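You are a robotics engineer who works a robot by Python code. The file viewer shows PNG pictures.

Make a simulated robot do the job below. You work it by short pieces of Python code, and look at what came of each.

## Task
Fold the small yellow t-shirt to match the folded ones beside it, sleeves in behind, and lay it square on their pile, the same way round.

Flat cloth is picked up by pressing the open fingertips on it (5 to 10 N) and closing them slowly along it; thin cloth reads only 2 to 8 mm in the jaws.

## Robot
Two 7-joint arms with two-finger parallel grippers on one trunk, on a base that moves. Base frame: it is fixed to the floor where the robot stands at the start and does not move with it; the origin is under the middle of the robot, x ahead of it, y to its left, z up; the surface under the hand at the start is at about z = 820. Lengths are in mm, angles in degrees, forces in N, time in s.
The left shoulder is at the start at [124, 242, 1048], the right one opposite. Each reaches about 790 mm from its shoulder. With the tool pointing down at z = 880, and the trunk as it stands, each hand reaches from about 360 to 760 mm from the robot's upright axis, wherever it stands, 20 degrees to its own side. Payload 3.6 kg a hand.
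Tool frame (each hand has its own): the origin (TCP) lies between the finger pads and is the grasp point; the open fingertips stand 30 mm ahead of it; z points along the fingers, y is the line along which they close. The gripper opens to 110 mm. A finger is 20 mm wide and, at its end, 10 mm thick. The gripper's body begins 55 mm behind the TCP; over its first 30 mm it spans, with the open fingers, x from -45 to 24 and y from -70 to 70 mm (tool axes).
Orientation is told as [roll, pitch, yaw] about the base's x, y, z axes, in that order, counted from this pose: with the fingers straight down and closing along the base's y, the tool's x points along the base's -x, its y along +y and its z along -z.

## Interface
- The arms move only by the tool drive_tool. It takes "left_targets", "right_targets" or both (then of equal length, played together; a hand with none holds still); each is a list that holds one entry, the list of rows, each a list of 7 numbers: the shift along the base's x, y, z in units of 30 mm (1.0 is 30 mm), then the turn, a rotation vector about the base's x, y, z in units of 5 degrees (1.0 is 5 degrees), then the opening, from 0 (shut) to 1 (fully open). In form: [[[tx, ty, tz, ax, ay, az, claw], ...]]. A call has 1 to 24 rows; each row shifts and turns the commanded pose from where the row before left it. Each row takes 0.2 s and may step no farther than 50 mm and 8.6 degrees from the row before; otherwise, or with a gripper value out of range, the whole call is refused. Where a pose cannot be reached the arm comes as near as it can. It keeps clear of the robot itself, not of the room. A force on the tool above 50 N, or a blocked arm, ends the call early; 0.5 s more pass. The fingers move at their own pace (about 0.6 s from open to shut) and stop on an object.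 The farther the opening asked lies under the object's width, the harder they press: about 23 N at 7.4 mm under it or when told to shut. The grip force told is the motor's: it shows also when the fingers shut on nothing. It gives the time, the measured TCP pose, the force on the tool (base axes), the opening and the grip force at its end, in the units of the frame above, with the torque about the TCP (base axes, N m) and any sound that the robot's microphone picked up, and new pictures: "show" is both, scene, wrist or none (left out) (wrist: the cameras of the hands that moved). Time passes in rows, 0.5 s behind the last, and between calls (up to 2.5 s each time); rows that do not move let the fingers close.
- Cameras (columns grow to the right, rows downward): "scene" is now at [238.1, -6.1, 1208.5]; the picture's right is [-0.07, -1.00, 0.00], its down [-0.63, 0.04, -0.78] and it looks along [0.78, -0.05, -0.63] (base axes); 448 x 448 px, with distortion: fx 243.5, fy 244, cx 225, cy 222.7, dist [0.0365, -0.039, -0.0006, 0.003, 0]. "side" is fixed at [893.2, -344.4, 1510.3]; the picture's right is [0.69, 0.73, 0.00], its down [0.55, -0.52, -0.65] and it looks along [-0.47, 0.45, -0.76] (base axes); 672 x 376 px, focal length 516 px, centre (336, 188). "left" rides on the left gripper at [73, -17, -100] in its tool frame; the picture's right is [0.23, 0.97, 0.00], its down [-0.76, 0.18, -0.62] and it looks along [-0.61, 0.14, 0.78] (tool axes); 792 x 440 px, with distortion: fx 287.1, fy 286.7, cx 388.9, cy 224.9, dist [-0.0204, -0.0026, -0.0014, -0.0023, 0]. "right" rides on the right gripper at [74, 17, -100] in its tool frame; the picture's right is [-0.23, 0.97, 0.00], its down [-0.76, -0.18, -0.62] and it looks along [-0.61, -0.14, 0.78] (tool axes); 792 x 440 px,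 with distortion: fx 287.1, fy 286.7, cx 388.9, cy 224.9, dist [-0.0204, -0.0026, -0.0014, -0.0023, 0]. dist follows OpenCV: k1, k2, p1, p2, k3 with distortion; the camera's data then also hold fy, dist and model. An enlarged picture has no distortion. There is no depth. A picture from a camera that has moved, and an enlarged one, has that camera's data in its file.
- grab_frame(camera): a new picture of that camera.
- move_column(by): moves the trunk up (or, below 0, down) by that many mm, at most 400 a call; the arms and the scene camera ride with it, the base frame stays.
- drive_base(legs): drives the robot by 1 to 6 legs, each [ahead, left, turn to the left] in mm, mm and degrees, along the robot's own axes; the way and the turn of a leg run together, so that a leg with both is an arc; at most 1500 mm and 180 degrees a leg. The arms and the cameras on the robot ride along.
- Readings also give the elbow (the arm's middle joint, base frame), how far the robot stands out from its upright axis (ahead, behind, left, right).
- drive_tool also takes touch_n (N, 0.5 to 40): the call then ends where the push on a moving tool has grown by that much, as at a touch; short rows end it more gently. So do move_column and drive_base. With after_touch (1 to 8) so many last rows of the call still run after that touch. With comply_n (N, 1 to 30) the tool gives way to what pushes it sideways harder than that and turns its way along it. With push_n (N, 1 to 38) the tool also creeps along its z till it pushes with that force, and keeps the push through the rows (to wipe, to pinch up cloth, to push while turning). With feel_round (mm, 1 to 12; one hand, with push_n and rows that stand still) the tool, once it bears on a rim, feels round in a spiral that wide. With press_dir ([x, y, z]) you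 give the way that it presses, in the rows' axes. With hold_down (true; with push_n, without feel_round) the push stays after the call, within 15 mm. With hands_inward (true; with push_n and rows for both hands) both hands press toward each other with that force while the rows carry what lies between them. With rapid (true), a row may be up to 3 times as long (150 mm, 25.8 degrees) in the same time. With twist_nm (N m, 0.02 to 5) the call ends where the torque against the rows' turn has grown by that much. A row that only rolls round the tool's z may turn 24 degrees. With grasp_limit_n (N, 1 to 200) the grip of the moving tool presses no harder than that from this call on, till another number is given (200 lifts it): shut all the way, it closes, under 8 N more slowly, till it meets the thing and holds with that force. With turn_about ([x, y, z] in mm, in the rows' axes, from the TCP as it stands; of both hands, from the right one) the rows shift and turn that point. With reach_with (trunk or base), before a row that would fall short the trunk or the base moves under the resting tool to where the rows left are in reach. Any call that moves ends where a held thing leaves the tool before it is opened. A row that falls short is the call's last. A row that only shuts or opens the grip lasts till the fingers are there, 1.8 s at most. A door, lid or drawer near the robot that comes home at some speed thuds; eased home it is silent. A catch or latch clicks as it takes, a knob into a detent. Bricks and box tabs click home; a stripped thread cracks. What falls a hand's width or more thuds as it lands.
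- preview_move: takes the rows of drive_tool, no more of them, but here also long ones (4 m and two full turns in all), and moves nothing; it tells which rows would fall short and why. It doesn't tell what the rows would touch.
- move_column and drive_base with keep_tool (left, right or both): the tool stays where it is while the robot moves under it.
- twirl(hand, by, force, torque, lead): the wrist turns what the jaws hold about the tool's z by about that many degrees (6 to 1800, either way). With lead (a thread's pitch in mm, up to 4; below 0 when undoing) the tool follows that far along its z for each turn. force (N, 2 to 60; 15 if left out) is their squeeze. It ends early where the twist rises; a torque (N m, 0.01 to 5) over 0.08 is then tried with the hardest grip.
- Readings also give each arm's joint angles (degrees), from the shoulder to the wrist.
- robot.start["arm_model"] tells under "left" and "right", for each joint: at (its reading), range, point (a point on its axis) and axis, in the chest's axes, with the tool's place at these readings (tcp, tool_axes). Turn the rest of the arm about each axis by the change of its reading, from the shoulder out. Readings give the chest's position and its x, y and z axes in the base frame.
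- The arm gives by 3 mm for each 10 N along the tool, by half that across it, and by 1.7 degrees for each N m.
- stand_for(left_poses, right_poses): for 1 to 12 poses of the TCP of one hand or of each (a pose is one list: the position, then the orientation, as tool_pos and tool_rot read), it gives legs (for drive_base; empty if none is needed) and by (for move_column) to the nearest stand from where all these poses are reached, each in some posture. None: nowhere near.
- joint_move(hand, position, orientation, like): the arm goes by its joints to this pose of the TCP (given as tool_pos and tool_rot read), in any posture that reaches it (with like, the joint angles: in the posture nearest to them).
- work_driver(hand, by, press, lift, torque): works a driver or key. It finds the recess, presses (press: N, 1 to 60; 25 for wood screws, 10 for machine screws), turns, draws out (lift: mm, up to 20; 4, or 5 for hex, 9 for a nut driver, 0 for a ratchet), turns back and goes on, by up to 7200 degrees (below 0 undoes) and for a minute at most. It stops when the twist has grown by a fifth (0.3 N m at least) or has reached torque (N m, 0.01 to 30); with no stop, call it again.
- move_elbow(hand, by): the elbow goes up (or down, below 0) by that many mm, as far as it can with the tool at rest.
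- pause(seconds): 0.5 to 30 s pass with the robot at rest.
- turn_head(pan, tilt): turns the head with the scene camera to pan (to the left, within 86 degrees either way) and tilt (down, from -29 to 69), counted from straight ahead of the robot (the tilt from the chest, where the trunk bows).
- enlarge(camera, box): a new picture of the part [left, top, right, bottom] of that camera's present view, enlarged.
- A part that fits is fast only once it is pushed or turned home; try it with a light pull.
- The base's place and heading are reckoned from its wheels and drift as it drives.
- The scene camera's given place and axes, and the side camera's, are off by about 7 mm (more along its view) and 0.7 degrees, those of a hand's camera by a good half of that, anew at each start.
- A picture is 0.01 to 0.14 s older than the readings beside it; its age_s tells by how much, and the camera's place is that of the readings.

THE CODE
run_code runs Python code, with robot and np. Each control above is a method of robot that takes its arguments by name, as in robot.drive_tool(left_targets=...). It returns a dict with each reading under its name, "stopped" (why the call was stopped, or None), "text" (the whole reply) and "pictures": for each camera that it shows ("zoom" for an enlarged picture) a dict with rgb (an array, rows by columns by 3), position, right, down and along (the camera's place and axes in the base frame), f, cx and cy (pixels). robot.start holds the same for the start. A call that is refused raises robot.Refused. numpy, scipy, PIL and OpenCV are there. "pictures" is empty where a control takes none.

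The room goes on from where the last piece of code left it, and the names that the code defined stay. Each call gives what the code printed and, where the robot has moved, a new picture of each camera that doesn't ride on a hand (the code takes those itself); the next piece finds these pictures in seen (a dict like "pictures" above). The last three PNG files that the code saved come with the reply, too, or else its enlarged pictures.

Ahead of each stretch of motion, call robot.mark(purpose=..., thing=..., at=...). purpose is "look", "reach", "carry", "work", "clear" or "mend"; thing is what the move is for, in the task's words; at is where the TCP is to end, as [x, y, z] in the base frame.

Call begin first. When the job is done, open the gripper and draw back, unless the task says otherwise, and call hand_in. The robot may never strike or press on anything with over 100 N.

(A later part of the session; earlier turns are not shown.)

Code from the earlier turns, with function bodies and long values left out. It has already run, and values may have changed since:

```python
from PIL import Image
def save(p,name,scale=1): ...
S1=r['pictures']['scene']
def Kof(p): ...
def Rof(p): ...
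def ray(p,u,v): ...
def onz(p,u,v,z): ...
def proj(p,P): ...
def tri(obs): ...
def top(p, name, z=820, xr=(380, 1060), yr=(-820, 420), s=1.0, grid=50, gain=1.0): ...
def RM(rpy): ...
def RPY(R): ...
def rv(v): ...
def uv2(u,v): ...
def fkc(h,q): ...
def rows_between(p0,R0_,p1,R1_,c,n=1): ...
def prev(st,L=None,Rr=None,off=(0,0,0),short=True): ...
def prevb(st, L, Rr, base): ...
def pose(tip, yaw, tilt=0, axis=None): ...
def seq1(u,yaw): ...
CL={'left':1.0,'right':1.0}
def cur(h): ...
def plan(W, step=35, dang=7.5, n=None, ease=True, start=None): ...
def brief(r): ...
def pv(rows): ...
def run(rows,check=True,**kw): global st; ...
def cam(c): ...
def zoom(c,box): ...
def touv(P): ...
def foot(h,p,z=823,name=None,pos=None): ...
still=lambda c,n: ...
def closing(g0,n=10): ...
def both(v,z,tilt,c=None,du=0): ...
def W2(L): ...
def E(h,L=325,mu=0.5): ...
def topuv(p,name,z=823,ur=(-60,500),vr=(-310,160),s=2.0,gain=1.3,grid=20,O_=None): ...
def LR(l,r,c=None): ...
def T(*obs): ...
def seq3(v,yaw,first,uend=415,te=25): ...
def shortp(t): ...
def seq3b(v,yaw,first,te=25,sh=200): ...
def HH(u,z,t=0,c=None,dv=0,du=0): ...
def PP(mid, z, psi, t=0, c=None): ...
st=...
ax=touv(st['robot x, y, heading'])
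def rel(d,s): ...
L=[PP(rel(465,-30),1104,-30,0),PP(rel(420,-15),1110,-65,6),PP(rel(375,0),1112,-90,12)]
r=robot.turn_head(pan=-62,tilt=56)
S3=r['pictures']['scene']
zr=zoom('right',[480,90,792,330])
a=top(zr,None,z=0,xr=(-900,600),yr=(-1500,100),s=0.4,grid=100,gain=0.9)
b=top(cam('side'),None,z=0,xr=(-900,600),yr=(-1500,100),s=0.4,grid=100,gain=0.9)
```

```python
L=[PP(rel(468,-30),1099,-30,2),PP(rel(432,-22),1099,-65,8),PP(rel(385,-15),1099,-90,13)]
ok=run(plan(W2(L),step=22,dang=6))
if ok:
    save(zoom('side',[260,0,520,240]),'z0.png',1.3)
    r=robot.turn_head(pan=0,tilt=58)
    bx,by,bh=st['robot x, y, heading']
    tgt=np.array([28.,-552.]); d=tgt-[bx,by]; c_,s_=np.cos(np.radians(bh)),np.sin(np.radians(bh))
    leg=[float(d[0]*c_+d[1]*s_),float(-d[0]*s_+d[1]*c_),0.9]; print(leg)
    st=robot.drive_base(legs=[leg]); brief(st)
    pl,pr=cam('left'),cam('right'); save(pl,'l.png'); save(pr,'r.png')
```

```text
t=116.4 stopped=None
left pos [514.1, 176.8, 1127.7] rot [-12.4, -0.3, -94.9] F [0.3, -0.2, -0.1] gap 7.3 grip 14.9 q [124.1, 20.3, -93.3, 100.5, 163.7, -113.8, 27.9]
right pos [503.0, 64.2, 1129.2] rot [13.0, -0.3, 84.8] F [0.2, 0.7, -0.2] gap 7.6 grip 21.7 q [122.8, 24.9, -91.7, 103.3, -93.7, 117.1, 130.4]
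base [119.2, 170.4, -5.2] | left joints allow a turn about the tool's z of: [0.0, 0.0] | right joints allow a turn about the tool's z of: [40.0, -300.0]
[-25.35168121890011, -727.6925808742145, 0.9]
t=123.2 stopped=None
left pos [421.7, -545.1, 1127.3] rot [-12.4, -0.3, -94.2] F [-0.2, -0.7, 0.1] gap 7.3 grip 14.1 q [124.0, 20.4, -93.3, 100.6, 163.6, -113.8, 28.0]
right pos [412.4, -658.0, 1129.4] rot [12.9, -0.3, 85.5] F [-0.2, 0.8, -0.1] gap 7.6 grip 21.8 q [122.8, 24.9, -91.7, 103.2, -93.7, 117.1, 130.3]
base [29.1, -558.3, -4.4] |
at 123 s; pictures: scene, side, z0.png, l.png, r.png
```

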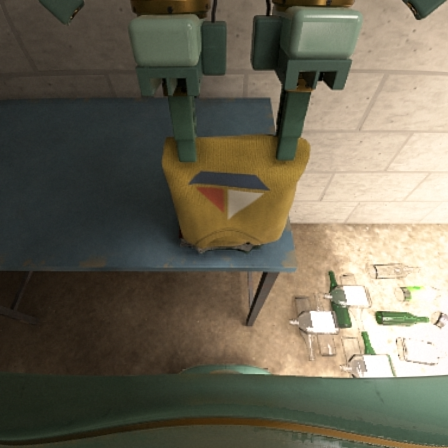

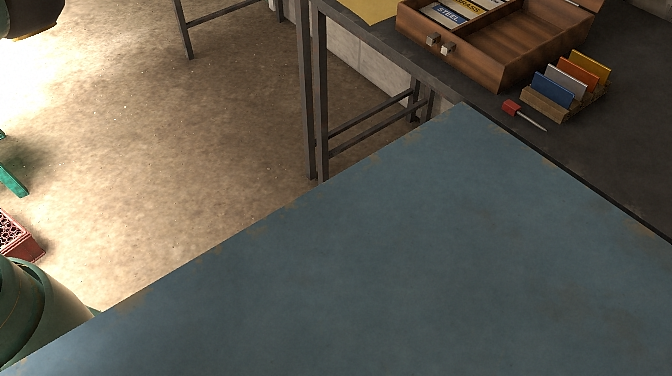

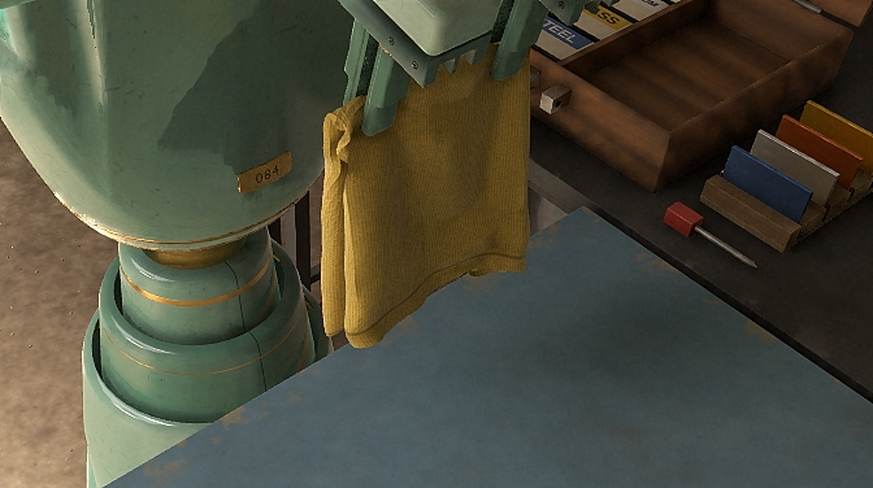

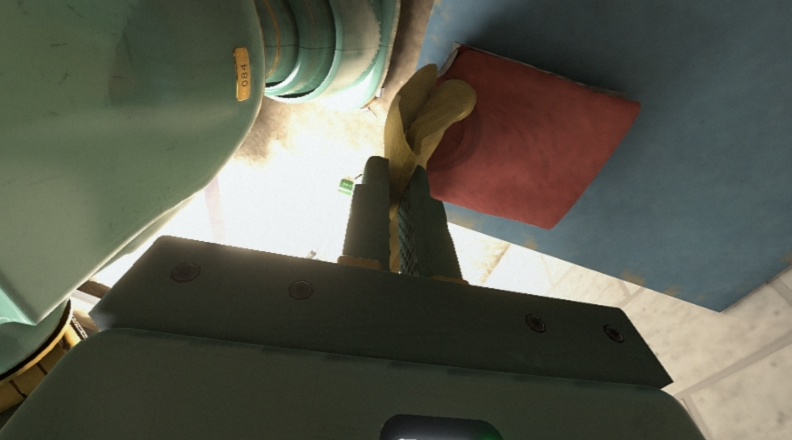

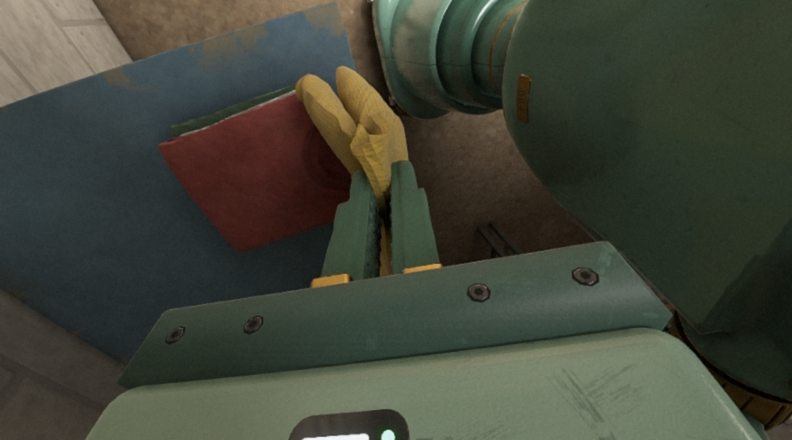

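```python
zl=zoom('left',[370,20,670,250]); zr=zoom('right',[130,40,430,270]); zs=zoom('scene',[150,120,330,280])
save(zl,'l.png',1.5); save(zr,'r.png',1.5); save(zs,'z.png',2)
```

```text
at 124 s; pictures: l.png, r.png, z.png
```

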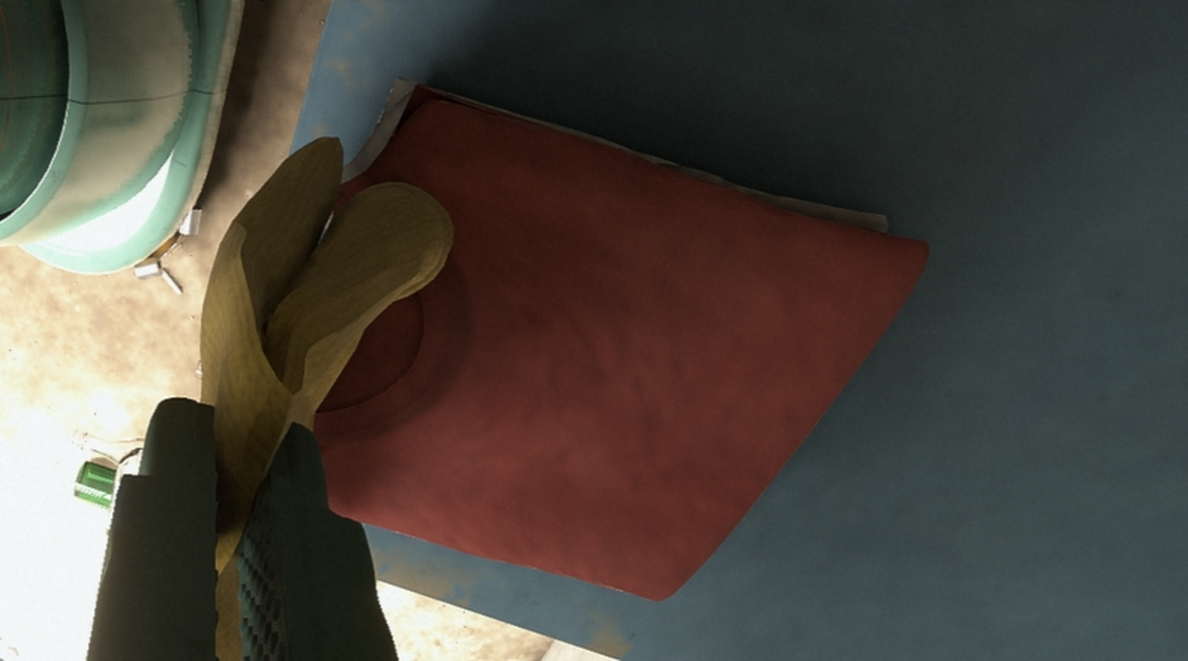

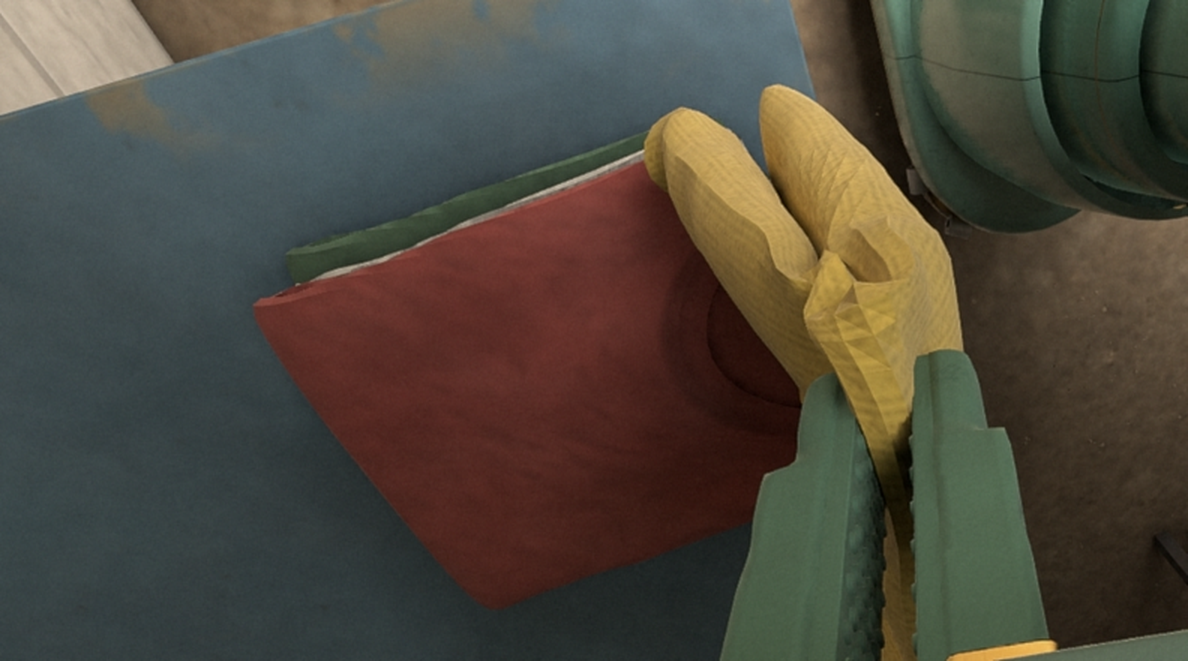

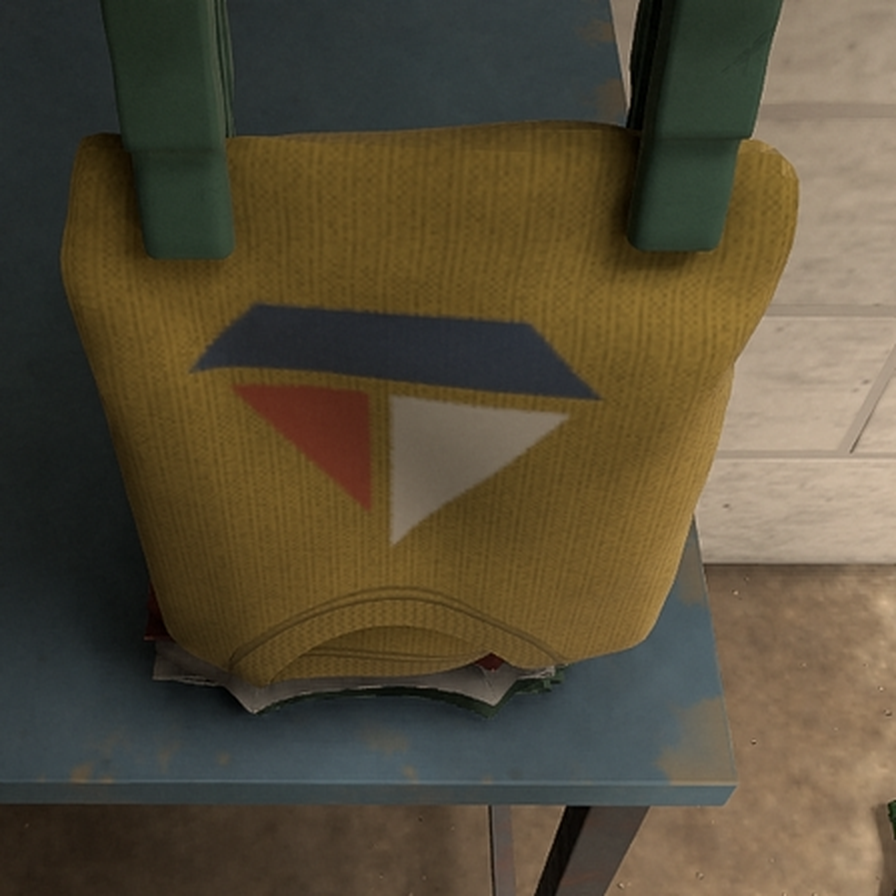

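```python
def T3(*obs):
    X,e=tri(obs); return X,e
print('farL',T3((zl,929/1.5,246/1.5),(zr,497/1.5,609/1.5)))
print('farR',T3((zl,665/1.5,600/1.5),(zr,254/1.5,305/1.5)))
print('neckline front',T3((zl,423/1.5,320/1.5),(zr,707/1.5,335/1.5)))
print('red hem L',T3((zl,416/1.5,84/1.5),(zs,145/2,640/2)))
print('grey hem L',T3((zl,398/1.5,78/1.5),(zs,153/2,680/2)))
print('my shoulder L',T3((zl,335/1.5,138/1.5),(zs,172/2,643/2)))
print('my shoulder R',T3((zr,775/1.5,85/1.5),(zs,646/2,640/2)))
for n,uv in [('grey neckL',(253,711)),('grey neckR',(493,706)),('red neckR',(495,671))]:
    print(n,onz(zs,uv[0]/2,uv[1]/2,845),onz(zs,uv[0]/2,uv[1]/2,865))
for z in (900,910,920): print(z,'my hem L',onz(zl,440/1.5,215/1.5,z),'R',onz(zr,660/1.5,130/1.5,z),'neckL',onz(zs,262/2,683/2,z),'neckR',onz(zs,530/2,668/2,z))
a=top(zl,None,z=872,xr=(370,690),yr=(-750,-450),s=2.2,grid=20,gain=1.6); b=top(zr,None,z=872,xr=(370,690),yr=(-750,-450),s=2.2,grid=20,gain=1.4)
Image.fromarray(np.hstack([a,b])).save('a.png')
for h in ('left','right'): p,R=cur(h); print(p+30*R[:,2])
```

```text
farL (array([ 629.6, -508.4,  874.2]), [array([1.5, 0.6]), array([ 0.8, -0.5])])
farR (array([ 620.3, -679.7,  872.5]), [array([1. , 0.5]), array([ 1.2, -0.5])])
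neckline front (array([ 469.9, -586.1,  832.9]), [array([3.8, 1.4]), array([ 3.6, -1.3])])
red hem L (array([ 434.8, -493.9,  857.6]), [array([0.2, 1.8]), array([-0.9,  0.5])])
grey hem L (array([ 427.2, -494.2,  835.8]), [array([0.2, 1.2]), array([-0.7,  0.4])])
my shoulder L (array([ 410.9, -511.7,  897.7]), [array([0.1, 0.1]), array([-0. ,  0.1])])
my shoulder R (array([ 398.1, -688.1,  900.7]), [array([ 1.1, -4.7]), array([-2.7, -1.6])])
grey neckL [ 405.2 -537.7  845. ] [ 395.7 -539.2  865. ]
grey neckR [ 399.7 -636.9  845. ] [ 390.5 -634.1  865. ]
red neckR [ 415.7 -639.8  845. ] [ 405.8 -636.9  865. ]
900 my hem L [ 455.  -528.4  900. ] R [ 443.9 -686.7  900. ] neckL [ 390.3 -545.3  900. ] neckR [ 388.6 -644.8  900. ]
910 my hem L [ 454.3 -526.6  910. ] R [ 442.9 -688.   910. ] neckL [ 385.3 -546.   910. ] neckR [ 383.7 -643.   910. ]
920 my hem L [ 453.6 -524.9  920. ] R [ 441.9 -689.4  920. ] neckL [ 380.3 -546.6  920. ] neckR [ 378.7 -641.2  920. ]
[ 415.3 -544.8 1098. ]
[ 405.7 -657.3 1100.2]
at 124 s; pictures: a.png
```

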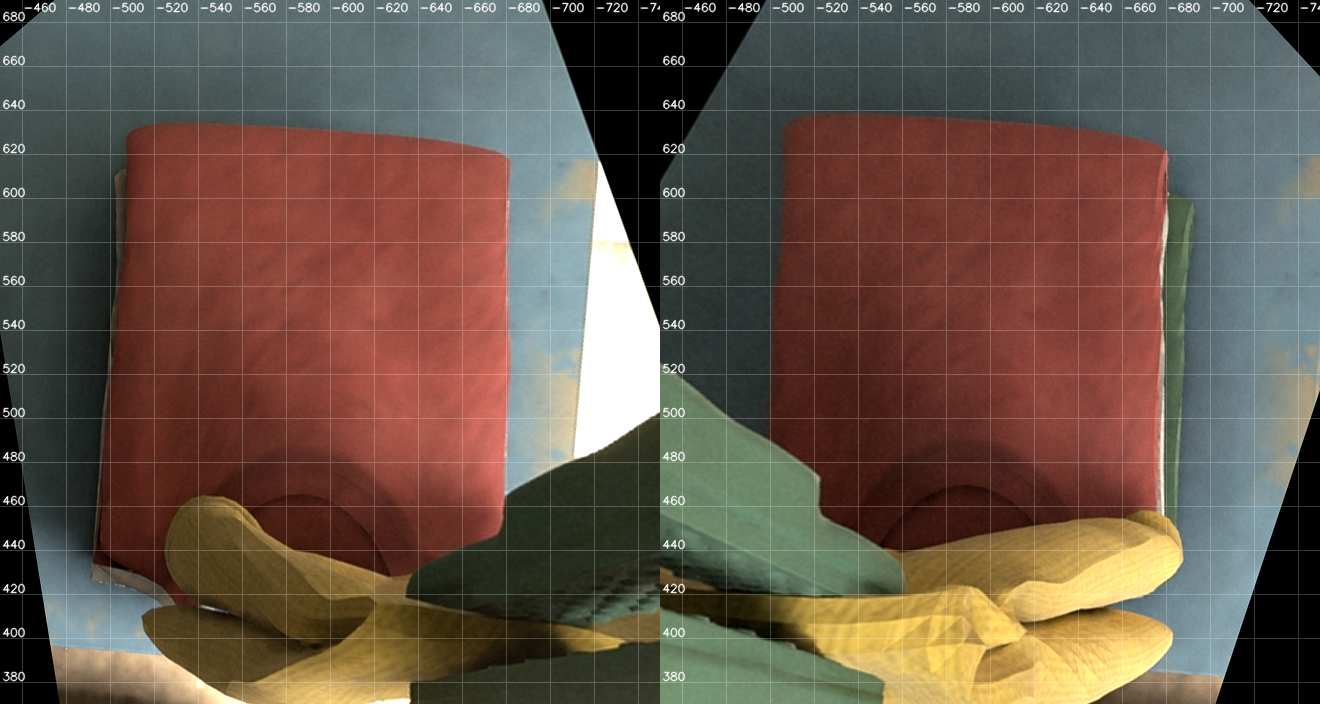

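```python
zd=dict(zoom('side',[260,0,520,240]))
b0=np.array([119.2,170.4,0]); b1=np.array([29.1,-558.3,0]); Rb=rv([0,0,0.75])
zd['position']=Rb@(zd['position']-b0)+b1
for k in ('right','down','along'): zd[k]=Rb@zd[k]
print('check finger',proj(zd,[[415.3,-544.8,1098],[405.7,-657.3,1100.2]])*1.3)
print('hem R',T3((zd,365/1.3,347/1.3),(zr,662/1.5,128/1.5)))
print('sh R',T3((zd,332/1.3,337/1.3),(zr,775/1.5,85/1.5),(zs,646/2,640/2)))
print('hem L',T3((zd,526/1.3,270/1.3),(zl,425/1.5,192/1.5)))
print('neck L',T3((zd,475/1.3,276/1.3),(zs,262/2,683/2)))
print('apex R',T3((zd,328/1.3,115/1.3),(zs,790/2,160/2)))
for n,uv in [('hull bottom L',(256,304)),('hull bottom R',(527,324)),('sail top',(393,546)),('apex mid',(430,130))]:
    d=ray(zs,uv[0]/2,uv[1]/2); o=zs['position']
    for x in (385,395,405): print(n,x,o+d*(x-o[0])/d[0])
```

```text
check finger [[491.6  67.2]
 [365.3 124.3]]
hem R (array([ 441.2, -689.7,  937.6]), [array([-3.1,  0.6]), array([-0.8,  6.7])])
sh R (array([ 397.6, -685.2,  908.1]), [array([-5. ,  2.4]), array([5.4, 2.6]), array([-4.6, -5.5])])
hem L (array([ 451. , -517.2,  914.3]), [array([-4.6, -1. ]), array([ 9.8, -3.6])])
neck L (array([ 407.4, -535.1,  881.9]), [array([-9.9,  3.3]), array([-12. ,  -8.4])])
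apex R (array([ 401.9, -684.2, 1118.7]), [array([ 2.4, -0.6]), array([3.9, 2.2])])
hull bottom L 385 [ 385.  -559.7 1101.7]
hull bottom L 395 [ 395.  -559.1 1091.4]
hull bottom L 405 [ 405.  -558.5 1081.1]
hull bottom R 385 [ 385.  -622.9 1089.8]
hull bottom R 395 [ 395.  -625.5 1078.9]
hull bottom R 405 [ 405.  -628.1 1068. ]
sail top 385 [ 385.  -592.2  996.1]
sail top 395 [ 395.  -593.2  980.4]
sail top 405 [ 405.  -594.3  964.7]
apex mid 385 [ 385.  -597.6 1146.9]
apex mid 395 [ 395.  -598.9 1138.9]
apex mid 405 [ 405.  -600.3 1130.9]
at 124 s; pictures: 301_zoom.png
```

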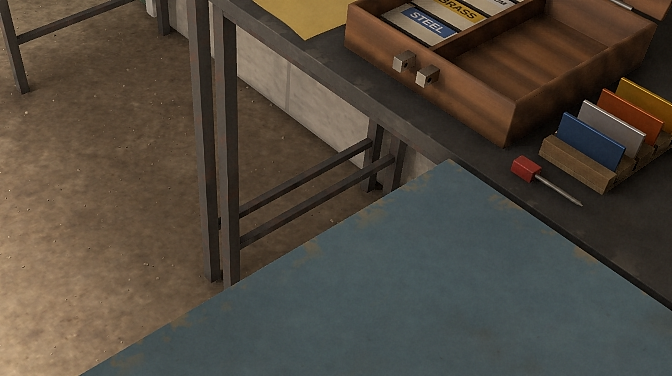

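```python
PA=-3.2; A2=np.array([np.cos(np.radians(PA)),np.sin(np.radians(PA))]); PC=np.array([445.,-586.])
HALF=56.3
def QQ(x,z,t,c=None,dy=0): return PP(PC+A2*(x-445)+dy*np.array([-A2[1],A2[0]]),z,PA+5.2-90,t,c)
Lall=[QQ(397,1084,12),QQ(398,1061,12),QQ(418,1052,12),QQ(500,1020,12),QQ(568,965,13),QQ(602,925,14),QQ(617,900,14),QQ(645,905,3),QQ(640,960,0)]
print(shortp(pv(plan(W2(Lall),step=22,ease=False))))
robot.mark(purpose='carry',thing='folded yellow t-shirt',at=[624.,-596.,929.])
ok=run(plan(W2(Lall[:4]),step=12))
zl=zoom('left',[300,0,640,260]); zr=zoom('right',[150,10,490,270]); zs=zoom('scene',[150,120,330,280])
save(zl,'l.png',1.3); save(zr,'r.png',1.3); save(zs,'z.png',2)
```

```text
every row is in reach
t=127.7 stopped=None
left pos [509.7, -533.7, 1049.4] rot [-12.1, -0.1, -93.1] F [-0.2, -0.3, 0.1] gap 7.3 grip 14.1 q [111.8, 19.1, -95.7, 86.5, 151.2, -114.7, 16.2]
right pos [503.3, -646.5, 1047.8] rot [12.1, -0.1, 86.9] F [-0.4, 0.4, -0.2] gap 7.6 grip 22.0 q [114.6, 16.3, -100.3, 84.3, -99.7, 110.8, 118.5]
base [29.1, -558.0, -4.4] | left joints allow a turn about the tool's z of: [230.0, -180.0] | right joints allow a turn about the tool's z of: [50.0, -290.0]
at 128 s; pictures: scene, side, l.png, r.png, z.png
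```

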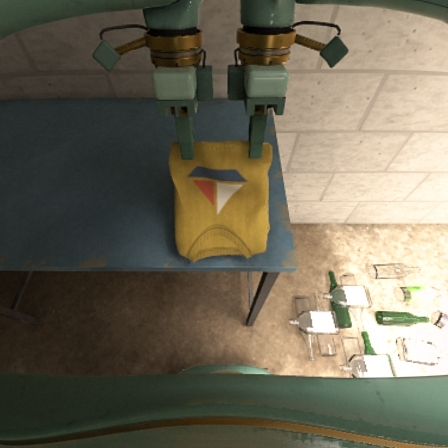

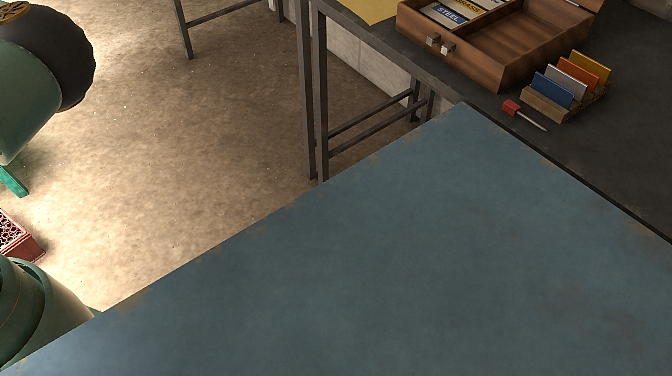

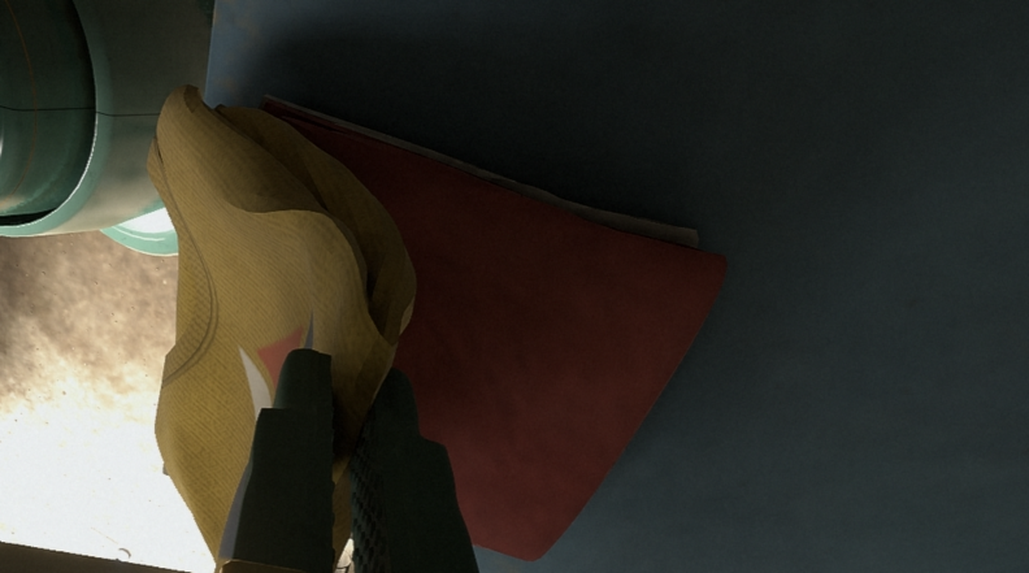

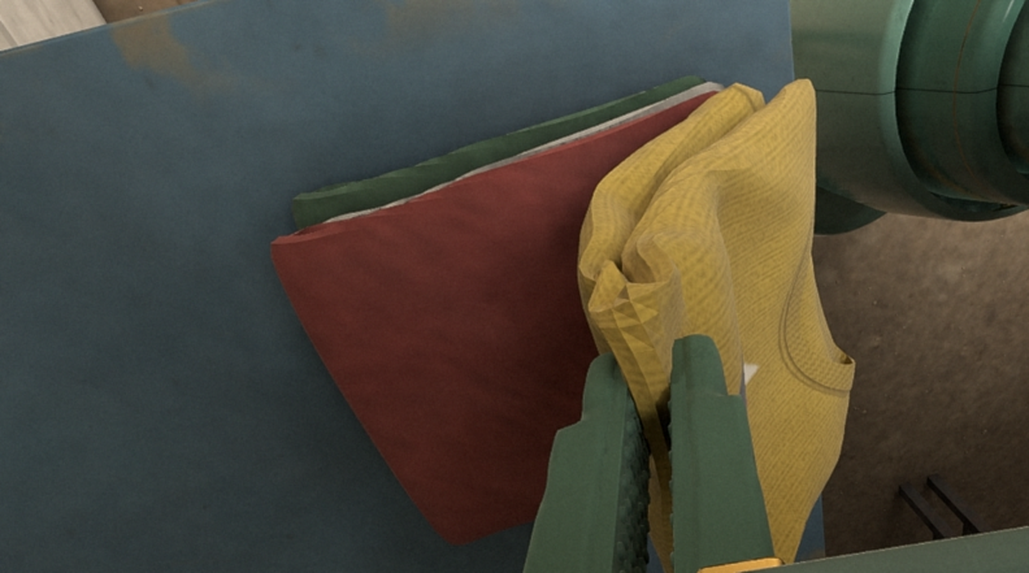

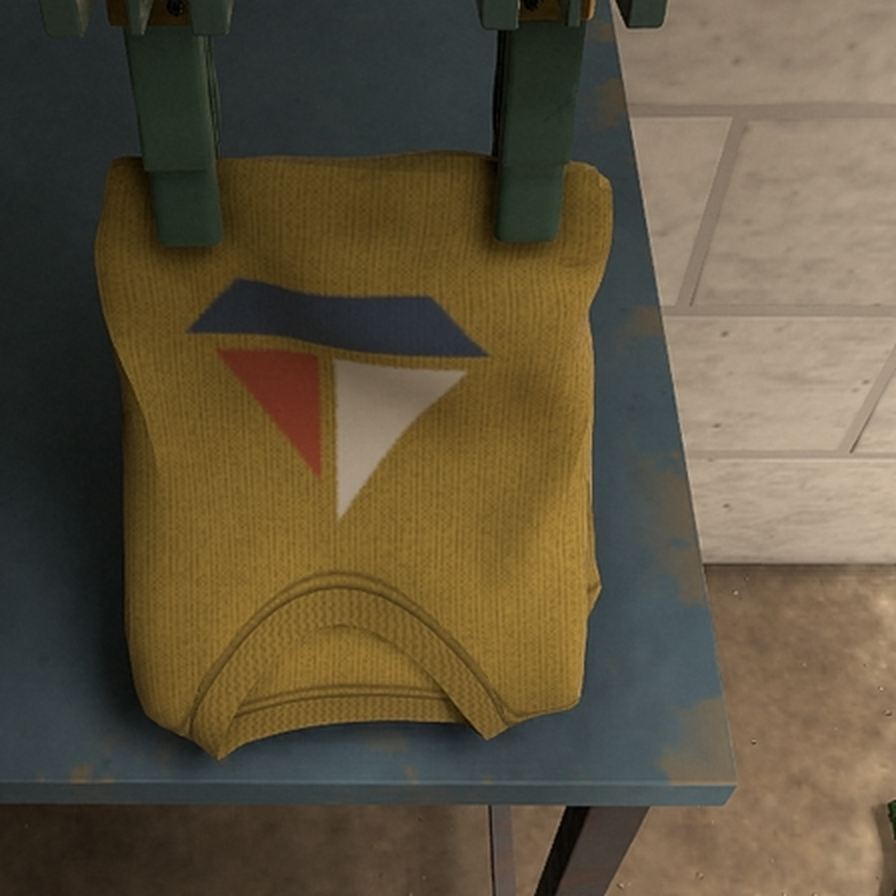

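```python
ok=run(plan(W2([QQ(568,967,13),QQ(600,928,14),QQ(610,912,14)]),step=14))
zl=zoom('left',[100,0,560,300]); zr=zoom('right',[230,0,690,300]); zs=zoom('scene',[160,140,310,275])
save(zl,'l.png',1.3); save(zr,'r.png',1.3); save(zs,'z.png',2)
```

```text
t=131.3 stopped=None
left pos [619.7, -540.0, 941.1] rot [-13.8, 0.2, -93.3] F [-0.6, 0.0, 0.3] gap 7.3 grip 14.9 q [95.9, 1.8, -93.7, 40.7, 139.1, -117.8, -10.2]
right pos [613.2, -651.4, 941.5] rot [13.8, 0.1, 86.8] F [-0.5, 0.1, 0.2] gap 7.6 grip 21.7 q [100.6, -4.2, -110.2, 33.8, -100.8, 111.5, 88.1]
base [29.1, -558.0, -4.4] | left joints allow a turn about the tool's z of: [170.0, -190.0] | right joints allow a turn about the tool's z of: [80.0, -260.0]
at 131 s; pictures: scene, side, l.png, r.png, z.png
```

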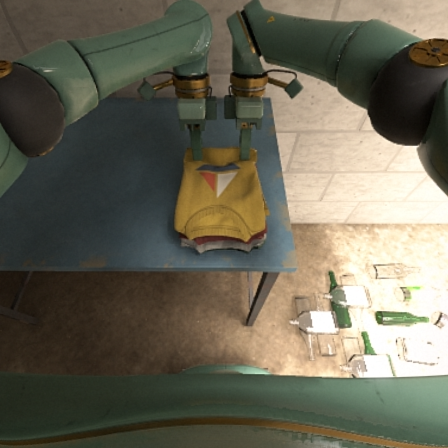

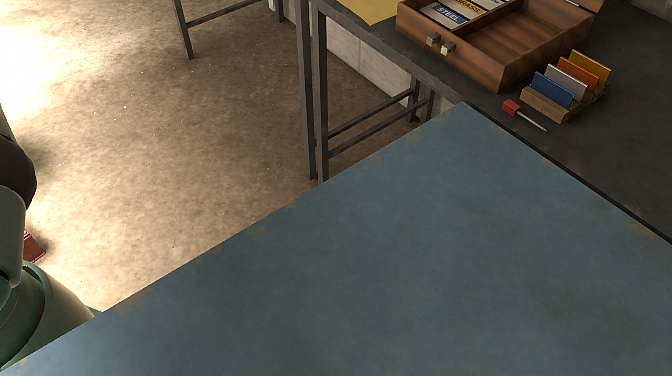

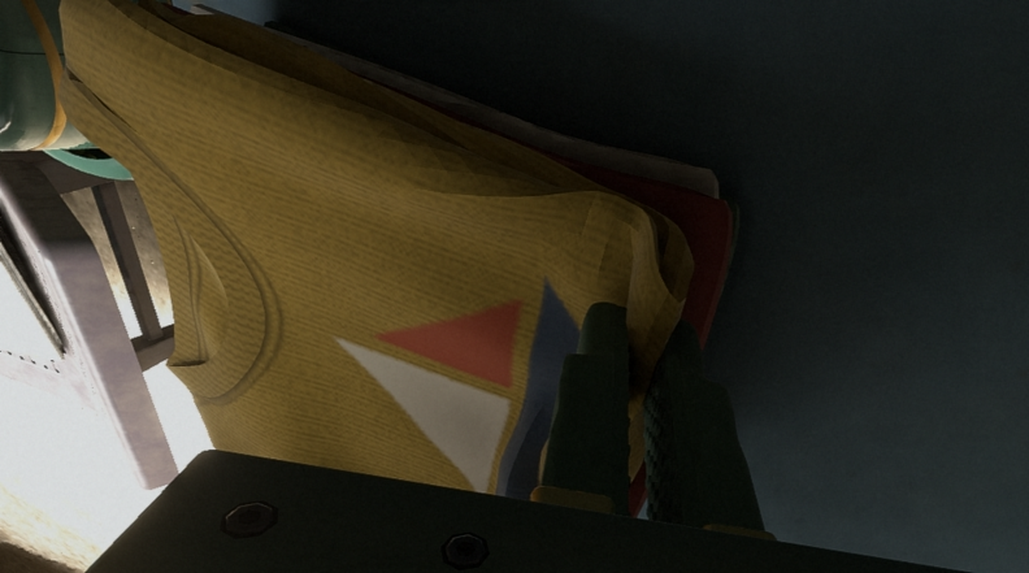

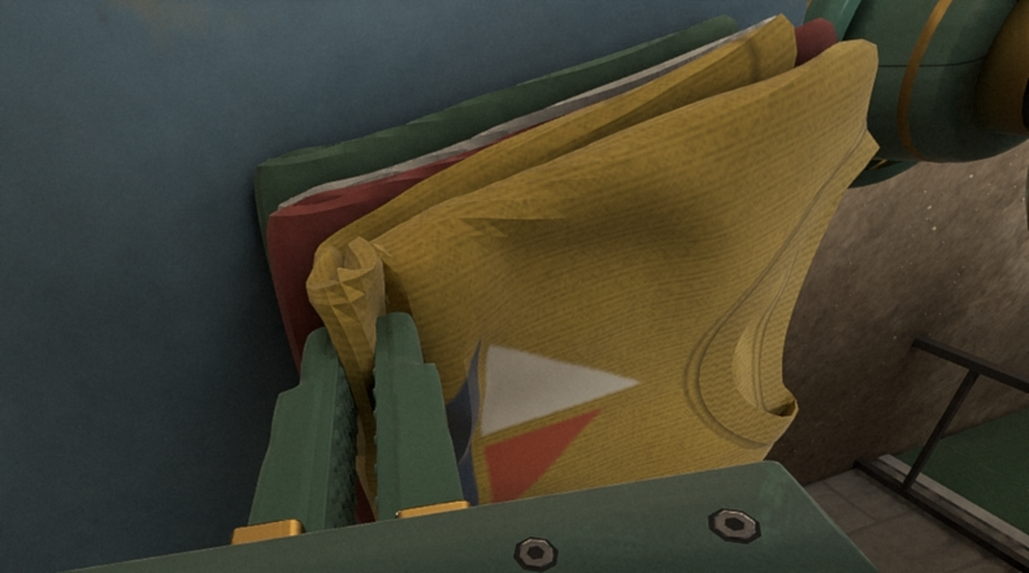

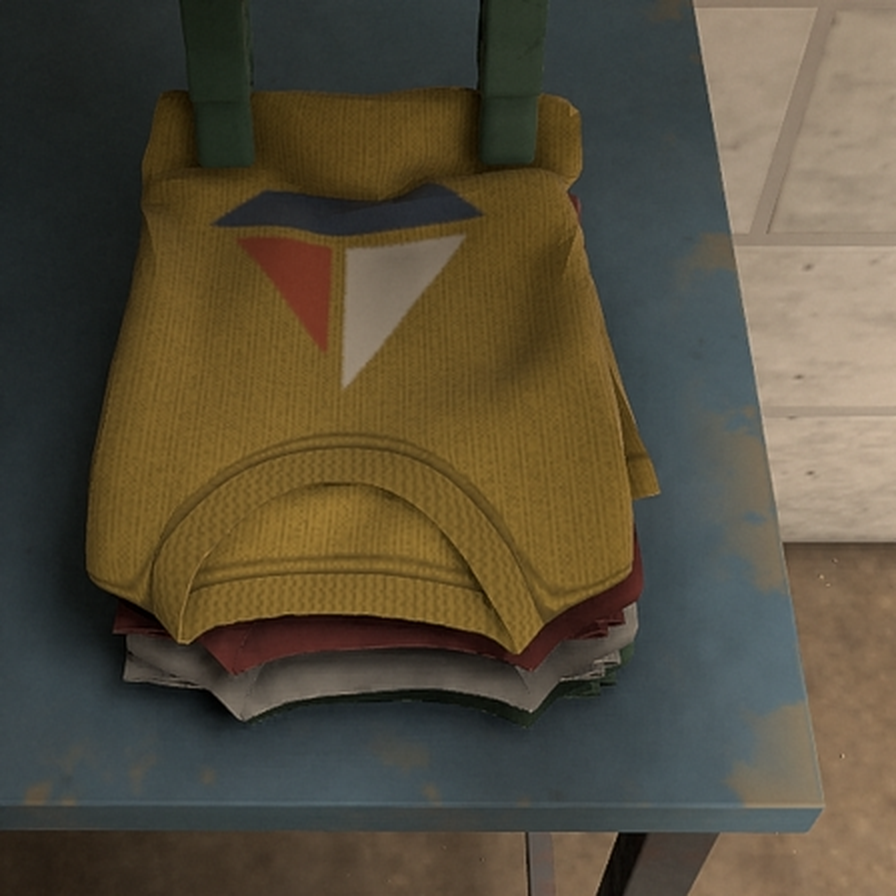

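```python
k=1.3
print('neck L',T3((zs,182/2,645/2),(zr,797/k,408/k),(zl,60/k,100/k)))
print('neck L',T3((zs,182/2,645/2),(zr,797/k,408/k)))
print('neck R',T3((zs,516/2,654/2),(zr,879/k,150/k),(zl,168/k,366/k)))
print('sh R',T3((zs,630/2,577/2),(zr,874/k,44/k)))
print('hem R',T3((zs,660/2,493/2),(zr,783/k,15/k)))
print('sail',T3((zs,345/2,390/2),(zr,639/k,383/k),(zl,335/k,339/k)))
print('red sh R',T3((zs,640/2,598/2),(zr,828/k,19/k)))
print('red neck',onz(zs,238/2,676/2,862),onz(zs,532/2,673/2,862))
for z in (890,900): print('sh L',onz(zs,88/2,578/2,z))
print('red far',onz(zl,729/k,205/k,872),onz(zr,270/k,215/k,872))
for h in ('left','right'): p,R=cur(h); print(p+30*R[:,2])
```

```text
neck L (array([ 413.1, -520.1,  886.4]), [array([-2.7,  0.5]), array([5.9, 0.8]), array([12. ,  5.3])])
neck L (array([ 415. , -521. ,  884.2]), [array([-0.9, -0.5]), array([ 0.4, -1. ])])
neck R (array([ 402.1, -629.8,  879.8]), [array([0.3, 3.9]), array([3.4, 6.7]), array([7. , 4.5])])
sh R (array([ 427.2, -671.4,  886. ]), [array([1.3, 0.3]), array([-1.3,  2.7])])
hem R (array([ 460.3, -687.8,  885. ]), [array([1.7, 0.3]), array([-1.6,  4. ])])
sail (array([ 504.5, -579.2,  893.1]), [array([-1.8,  3.7]), array([3.6, 3.3]), array([6.5, 6.3])])
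red sh R (array([ 428. , -678. ,  869.4]), [array([2.3, 0.4]), array([-2.1,  4.7])])
red neck [ 413.1 -537.7  862. ] [ 406.4 -636.9  862. ]
sh L [ 438.8 -491.4  890. ]
sh L [ 432.7 -493.3  900. ]
red far [ 627.2 -504.2  872. ] [ 618.6 -684.8  872. ]
[ 612.6 -539.5  912. ]
[ 606.1 -651.1  912.4]
at 131 s; pictures: none, as the robot has not moved
```

```python
robot.mark(purpose='carry',thing='folded yellow t-shirt',at=[622.,-596.,931.])
ok=run(plan(W2([QQ(614,902,14)]),n=2,ease=False))
robot.mark(purpose='clear',thing='folded yellow t-shirt',at=[600.,-596.,1010.])
c1=26/110
a=QQ(617,905,13,c1)
rows=plan(W2([a]),n=2,ease=False)
L=[QQ(636,906,6,c1),QQ(652,912,1,c1),QQ(650,945,0,c1)]
CL.update(left=c1,right=c1)
r2=plan(W2(L),step=11,dang=4,start={'left':a[0][:2],'right':a[1][:2]})
for h in rows: rows[h]+=r2[h]
if ok is None or run(rows) is None: CL.update(left=0,right=0)
zl=zoom('left',[100,0,560,300]); zr=zoom('right',[230,0,690,300]); zs=zoom('scene',[160,135,310,275])
save(zl,'l.png',1.3); save(zr,'r.png',1.3); save(zs,'z.png',2)
```

```text
t=132.1 stopped=None
left pos [624.3, -538.7, 930.8] rot [-14.0, -0.1, -93.1] F [-0.4, 0.1, 0.6] gap 7.3 grip 14.6 q [94.7, 0.2, -93.3, 36.5, 138.0, -117.4, -12.9]
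right pos [617.8, -651.5, 931.4] rot [13.9, 0.1, 86.8] F [-0.9, 0.1, 2.0] gap 7.9 grip 21.4 q [98.7, -7.1, -111.2, 27.1, -100.9, 112.4, 84.1]
base [29.1, -558.0, -4.4] | left joints allow a turn about the tool's z of: [170.0, -190.0] | right joints allow a turn about the tool's z of: [90.0, -250.0]
t=134.8 stopped=None
left pos [653.0, -540.7, 974.8] rot [-0.2, -0.1, -93.2] F [-0.1, -0.2, -0.1] gap 26.4 grip 0.1 q [99.8, 5.7, -92.4, 49.2, 126.4, -107.5, -11.0]
right pos [647.5, -653.9, 974.0] rot [0.2, -0.1, 86.7] F [0.4, 0.3, -0.3] gap 25.7 grip 0.2 q [105.0, 0.1, -107.3, 43.3, -103.7, 99.4, 99.5]
base [29.1, -558.0, -4.4] | left joints allow a turn about the tool's z of: [170.0, -200.0] | right joints allow a turn about the tool's z of: [70.0, -270.0]
at 135 s; pictures: scene, side, l.png, r.png, z.png
```

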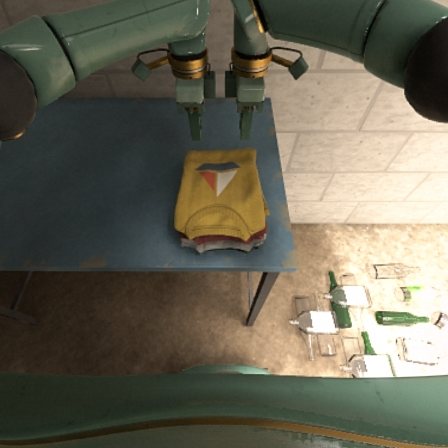

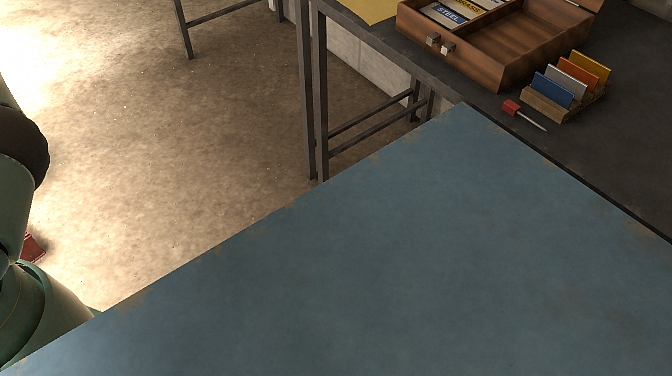

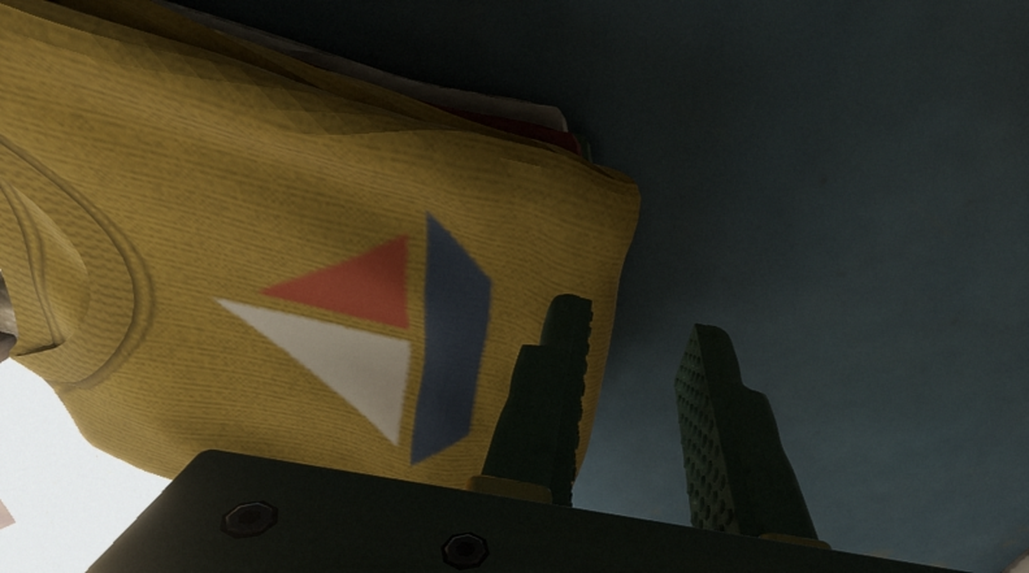

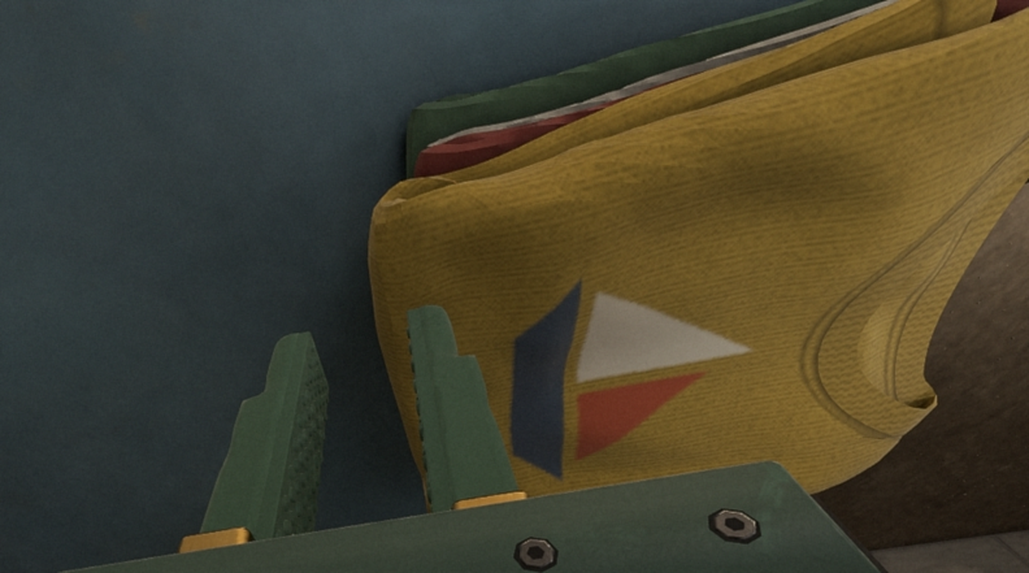

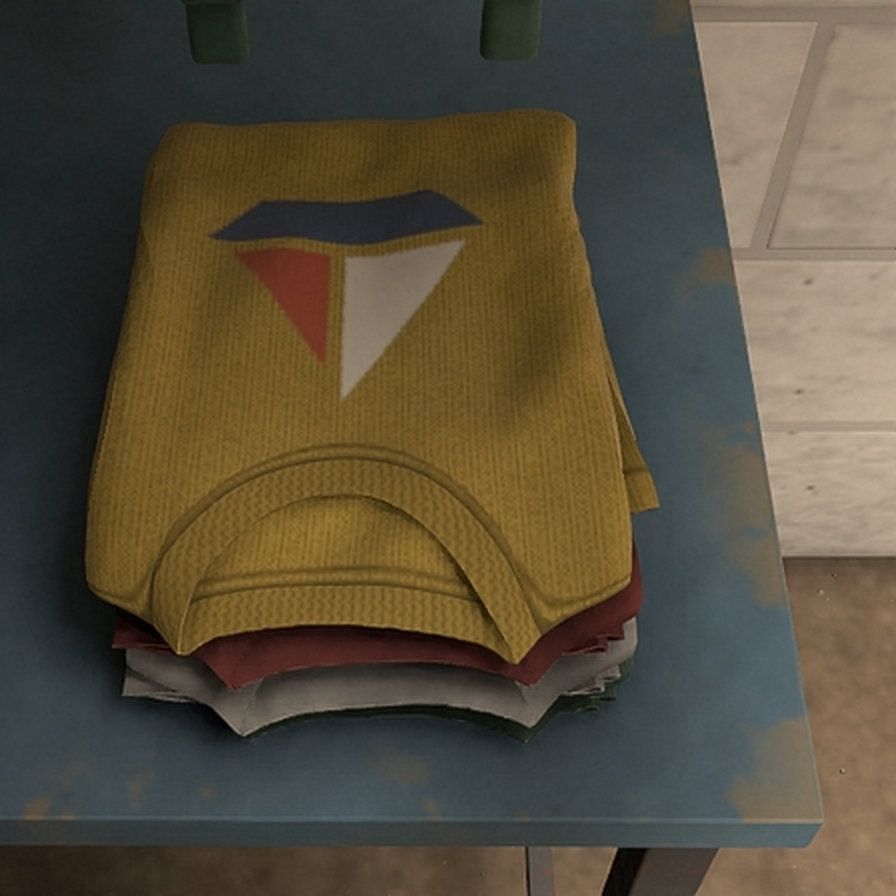

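```python
print('far L',T3((zs,172/2,125/2),(zl,637/k,187/k)))
print('far R',T3((zs,572/2,118/2),(zr,373/k,210/k)))
print('hull L',T3((zs,210/2,238/2),(zl,427/k,211/k),(zr,562/k,479/k)))
print('hull R',T3((zs,484/2,223/2),(zl,411/k,465/k),(zr,582/k,279/k)))
print('sail',T3((zs,343/2,400/2),(zl,215/k,299/k),(zr,751/k,350/k)))
print('neck L',T3((zs,180/2,656/2),(zr,937/k,402/k)))
print('red far R',onz(zr,418/k,153/k,872),'red far L',onz(zl,578/k,138/k,868))
a=top(zs,None,z=893,xr=(370,690),yr=(-750,-450),s=2.2,grid=20,gain=1.5)
b=top(cam('right'),None,z=890,xr=(370,690),yr=(-750,-450),s=2.2,grid=20,gain=1.5)
Image.fromarray(np.hstack([a,b])).save('a.png')
```

```text
far L (array([ 651.1, -514.8,  895.1]), [array([-5.9,  3. ]), array([ 1.8, 13.8])])
far R (array([ 638.3, -679.3,  902.1]), [array([-0.8, -0.4]), array([ 0.3, -1.8])])
hull L (array([ 586.1, -531.9,  896. ]), [array([-2.9,  3.5]), array([6.6, 9.5]), array([2. , 2.2])])
hull R (array([ 575.9, -636.7,  906. ]), [array([-0.7,  3.5]), array([4.5, 4.2]), array([2.8, 3. ])])
sail (array([ 507. , -578.4,  892.3]), [array([-2. ,  4.1]), array([9.5, 7.3]), array([3.7, 4.4])])
neck L (array([ 417.2, -520.5,  882.2]), [array([-0.2, -0.1]), array([ 0.1, -0.2])])
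red far R [ 620.4 -684.4  872. ] red far L [ 627.8 -504.1  868. ]
at 135 s; pictures: a.png
```

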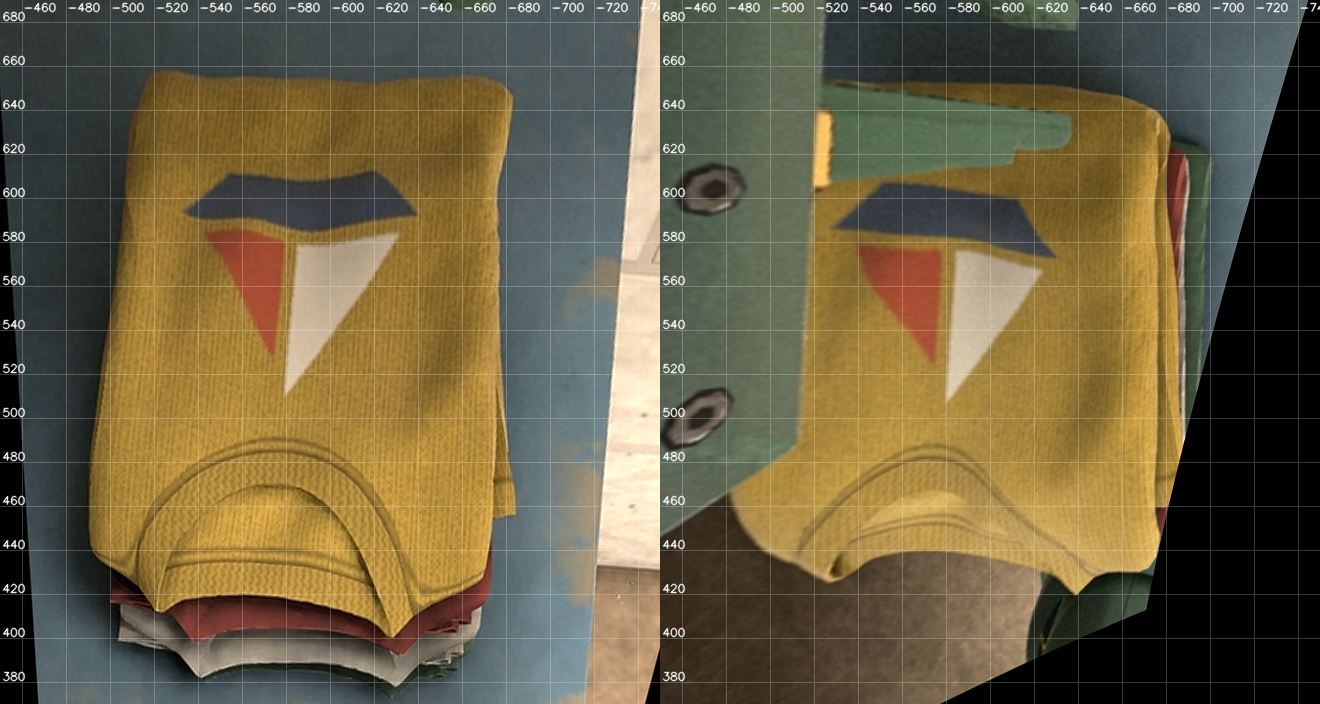

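```python
robot.mark(purpose='clear',thing='folded yellow t-shirt',at=[530.,-400.,1080.])
pL,RL=cur('left'); pR,RR=cur('right')
rows=plan({'left':[(pL+[-25,35,55],RL,0.6),(np.array([530.,-410,1075]),RL,1.0)],'right':[(pR+[-25,-35,55],RR,0.6),(np.array([510.,-780,1075]),RR,1.0)]},step=30)
run(rows)
st=robot.pause(seconds=2)
zl=zoom('left',[250,0,650,280]); zr=zoom('right',[140,0,540,280]); zs=zoom('scene',[160,135,310,275])
save(zl,'l.png',1.3); save(zr,'r.png',1.3); save(zs,'z.png',2)
```

```text
t=137.2 stopped=None
left pos [530.1, -410.9, 1075.7] rot [-0.1, -0.1, -93.3] F [0.2, 0.1, -0.1] gap 107.2 grip 0.1 q [116.6, 40.7, -95.8, 101.7, 141.5, -113.5, 9.2]
right pos [509.3, -779.8, 1074.7] rot [0.3, -0.3, 86.6] F [0.6, 0.3, 0.0] gap 109.9 grip 0.1 q [123.2, 38.4, -105.4, 99.5, -104.5, 105.3, 113.7]
base [29.1, -558.0, -4.4] | left joints allow a turn about the tool's z of: [220.0, -200.0] | right joints allow a turn about the tool's z of: [60.0, -280.0]
at 139 s; pictures: scene, side, l.png, r.png, z.png
```

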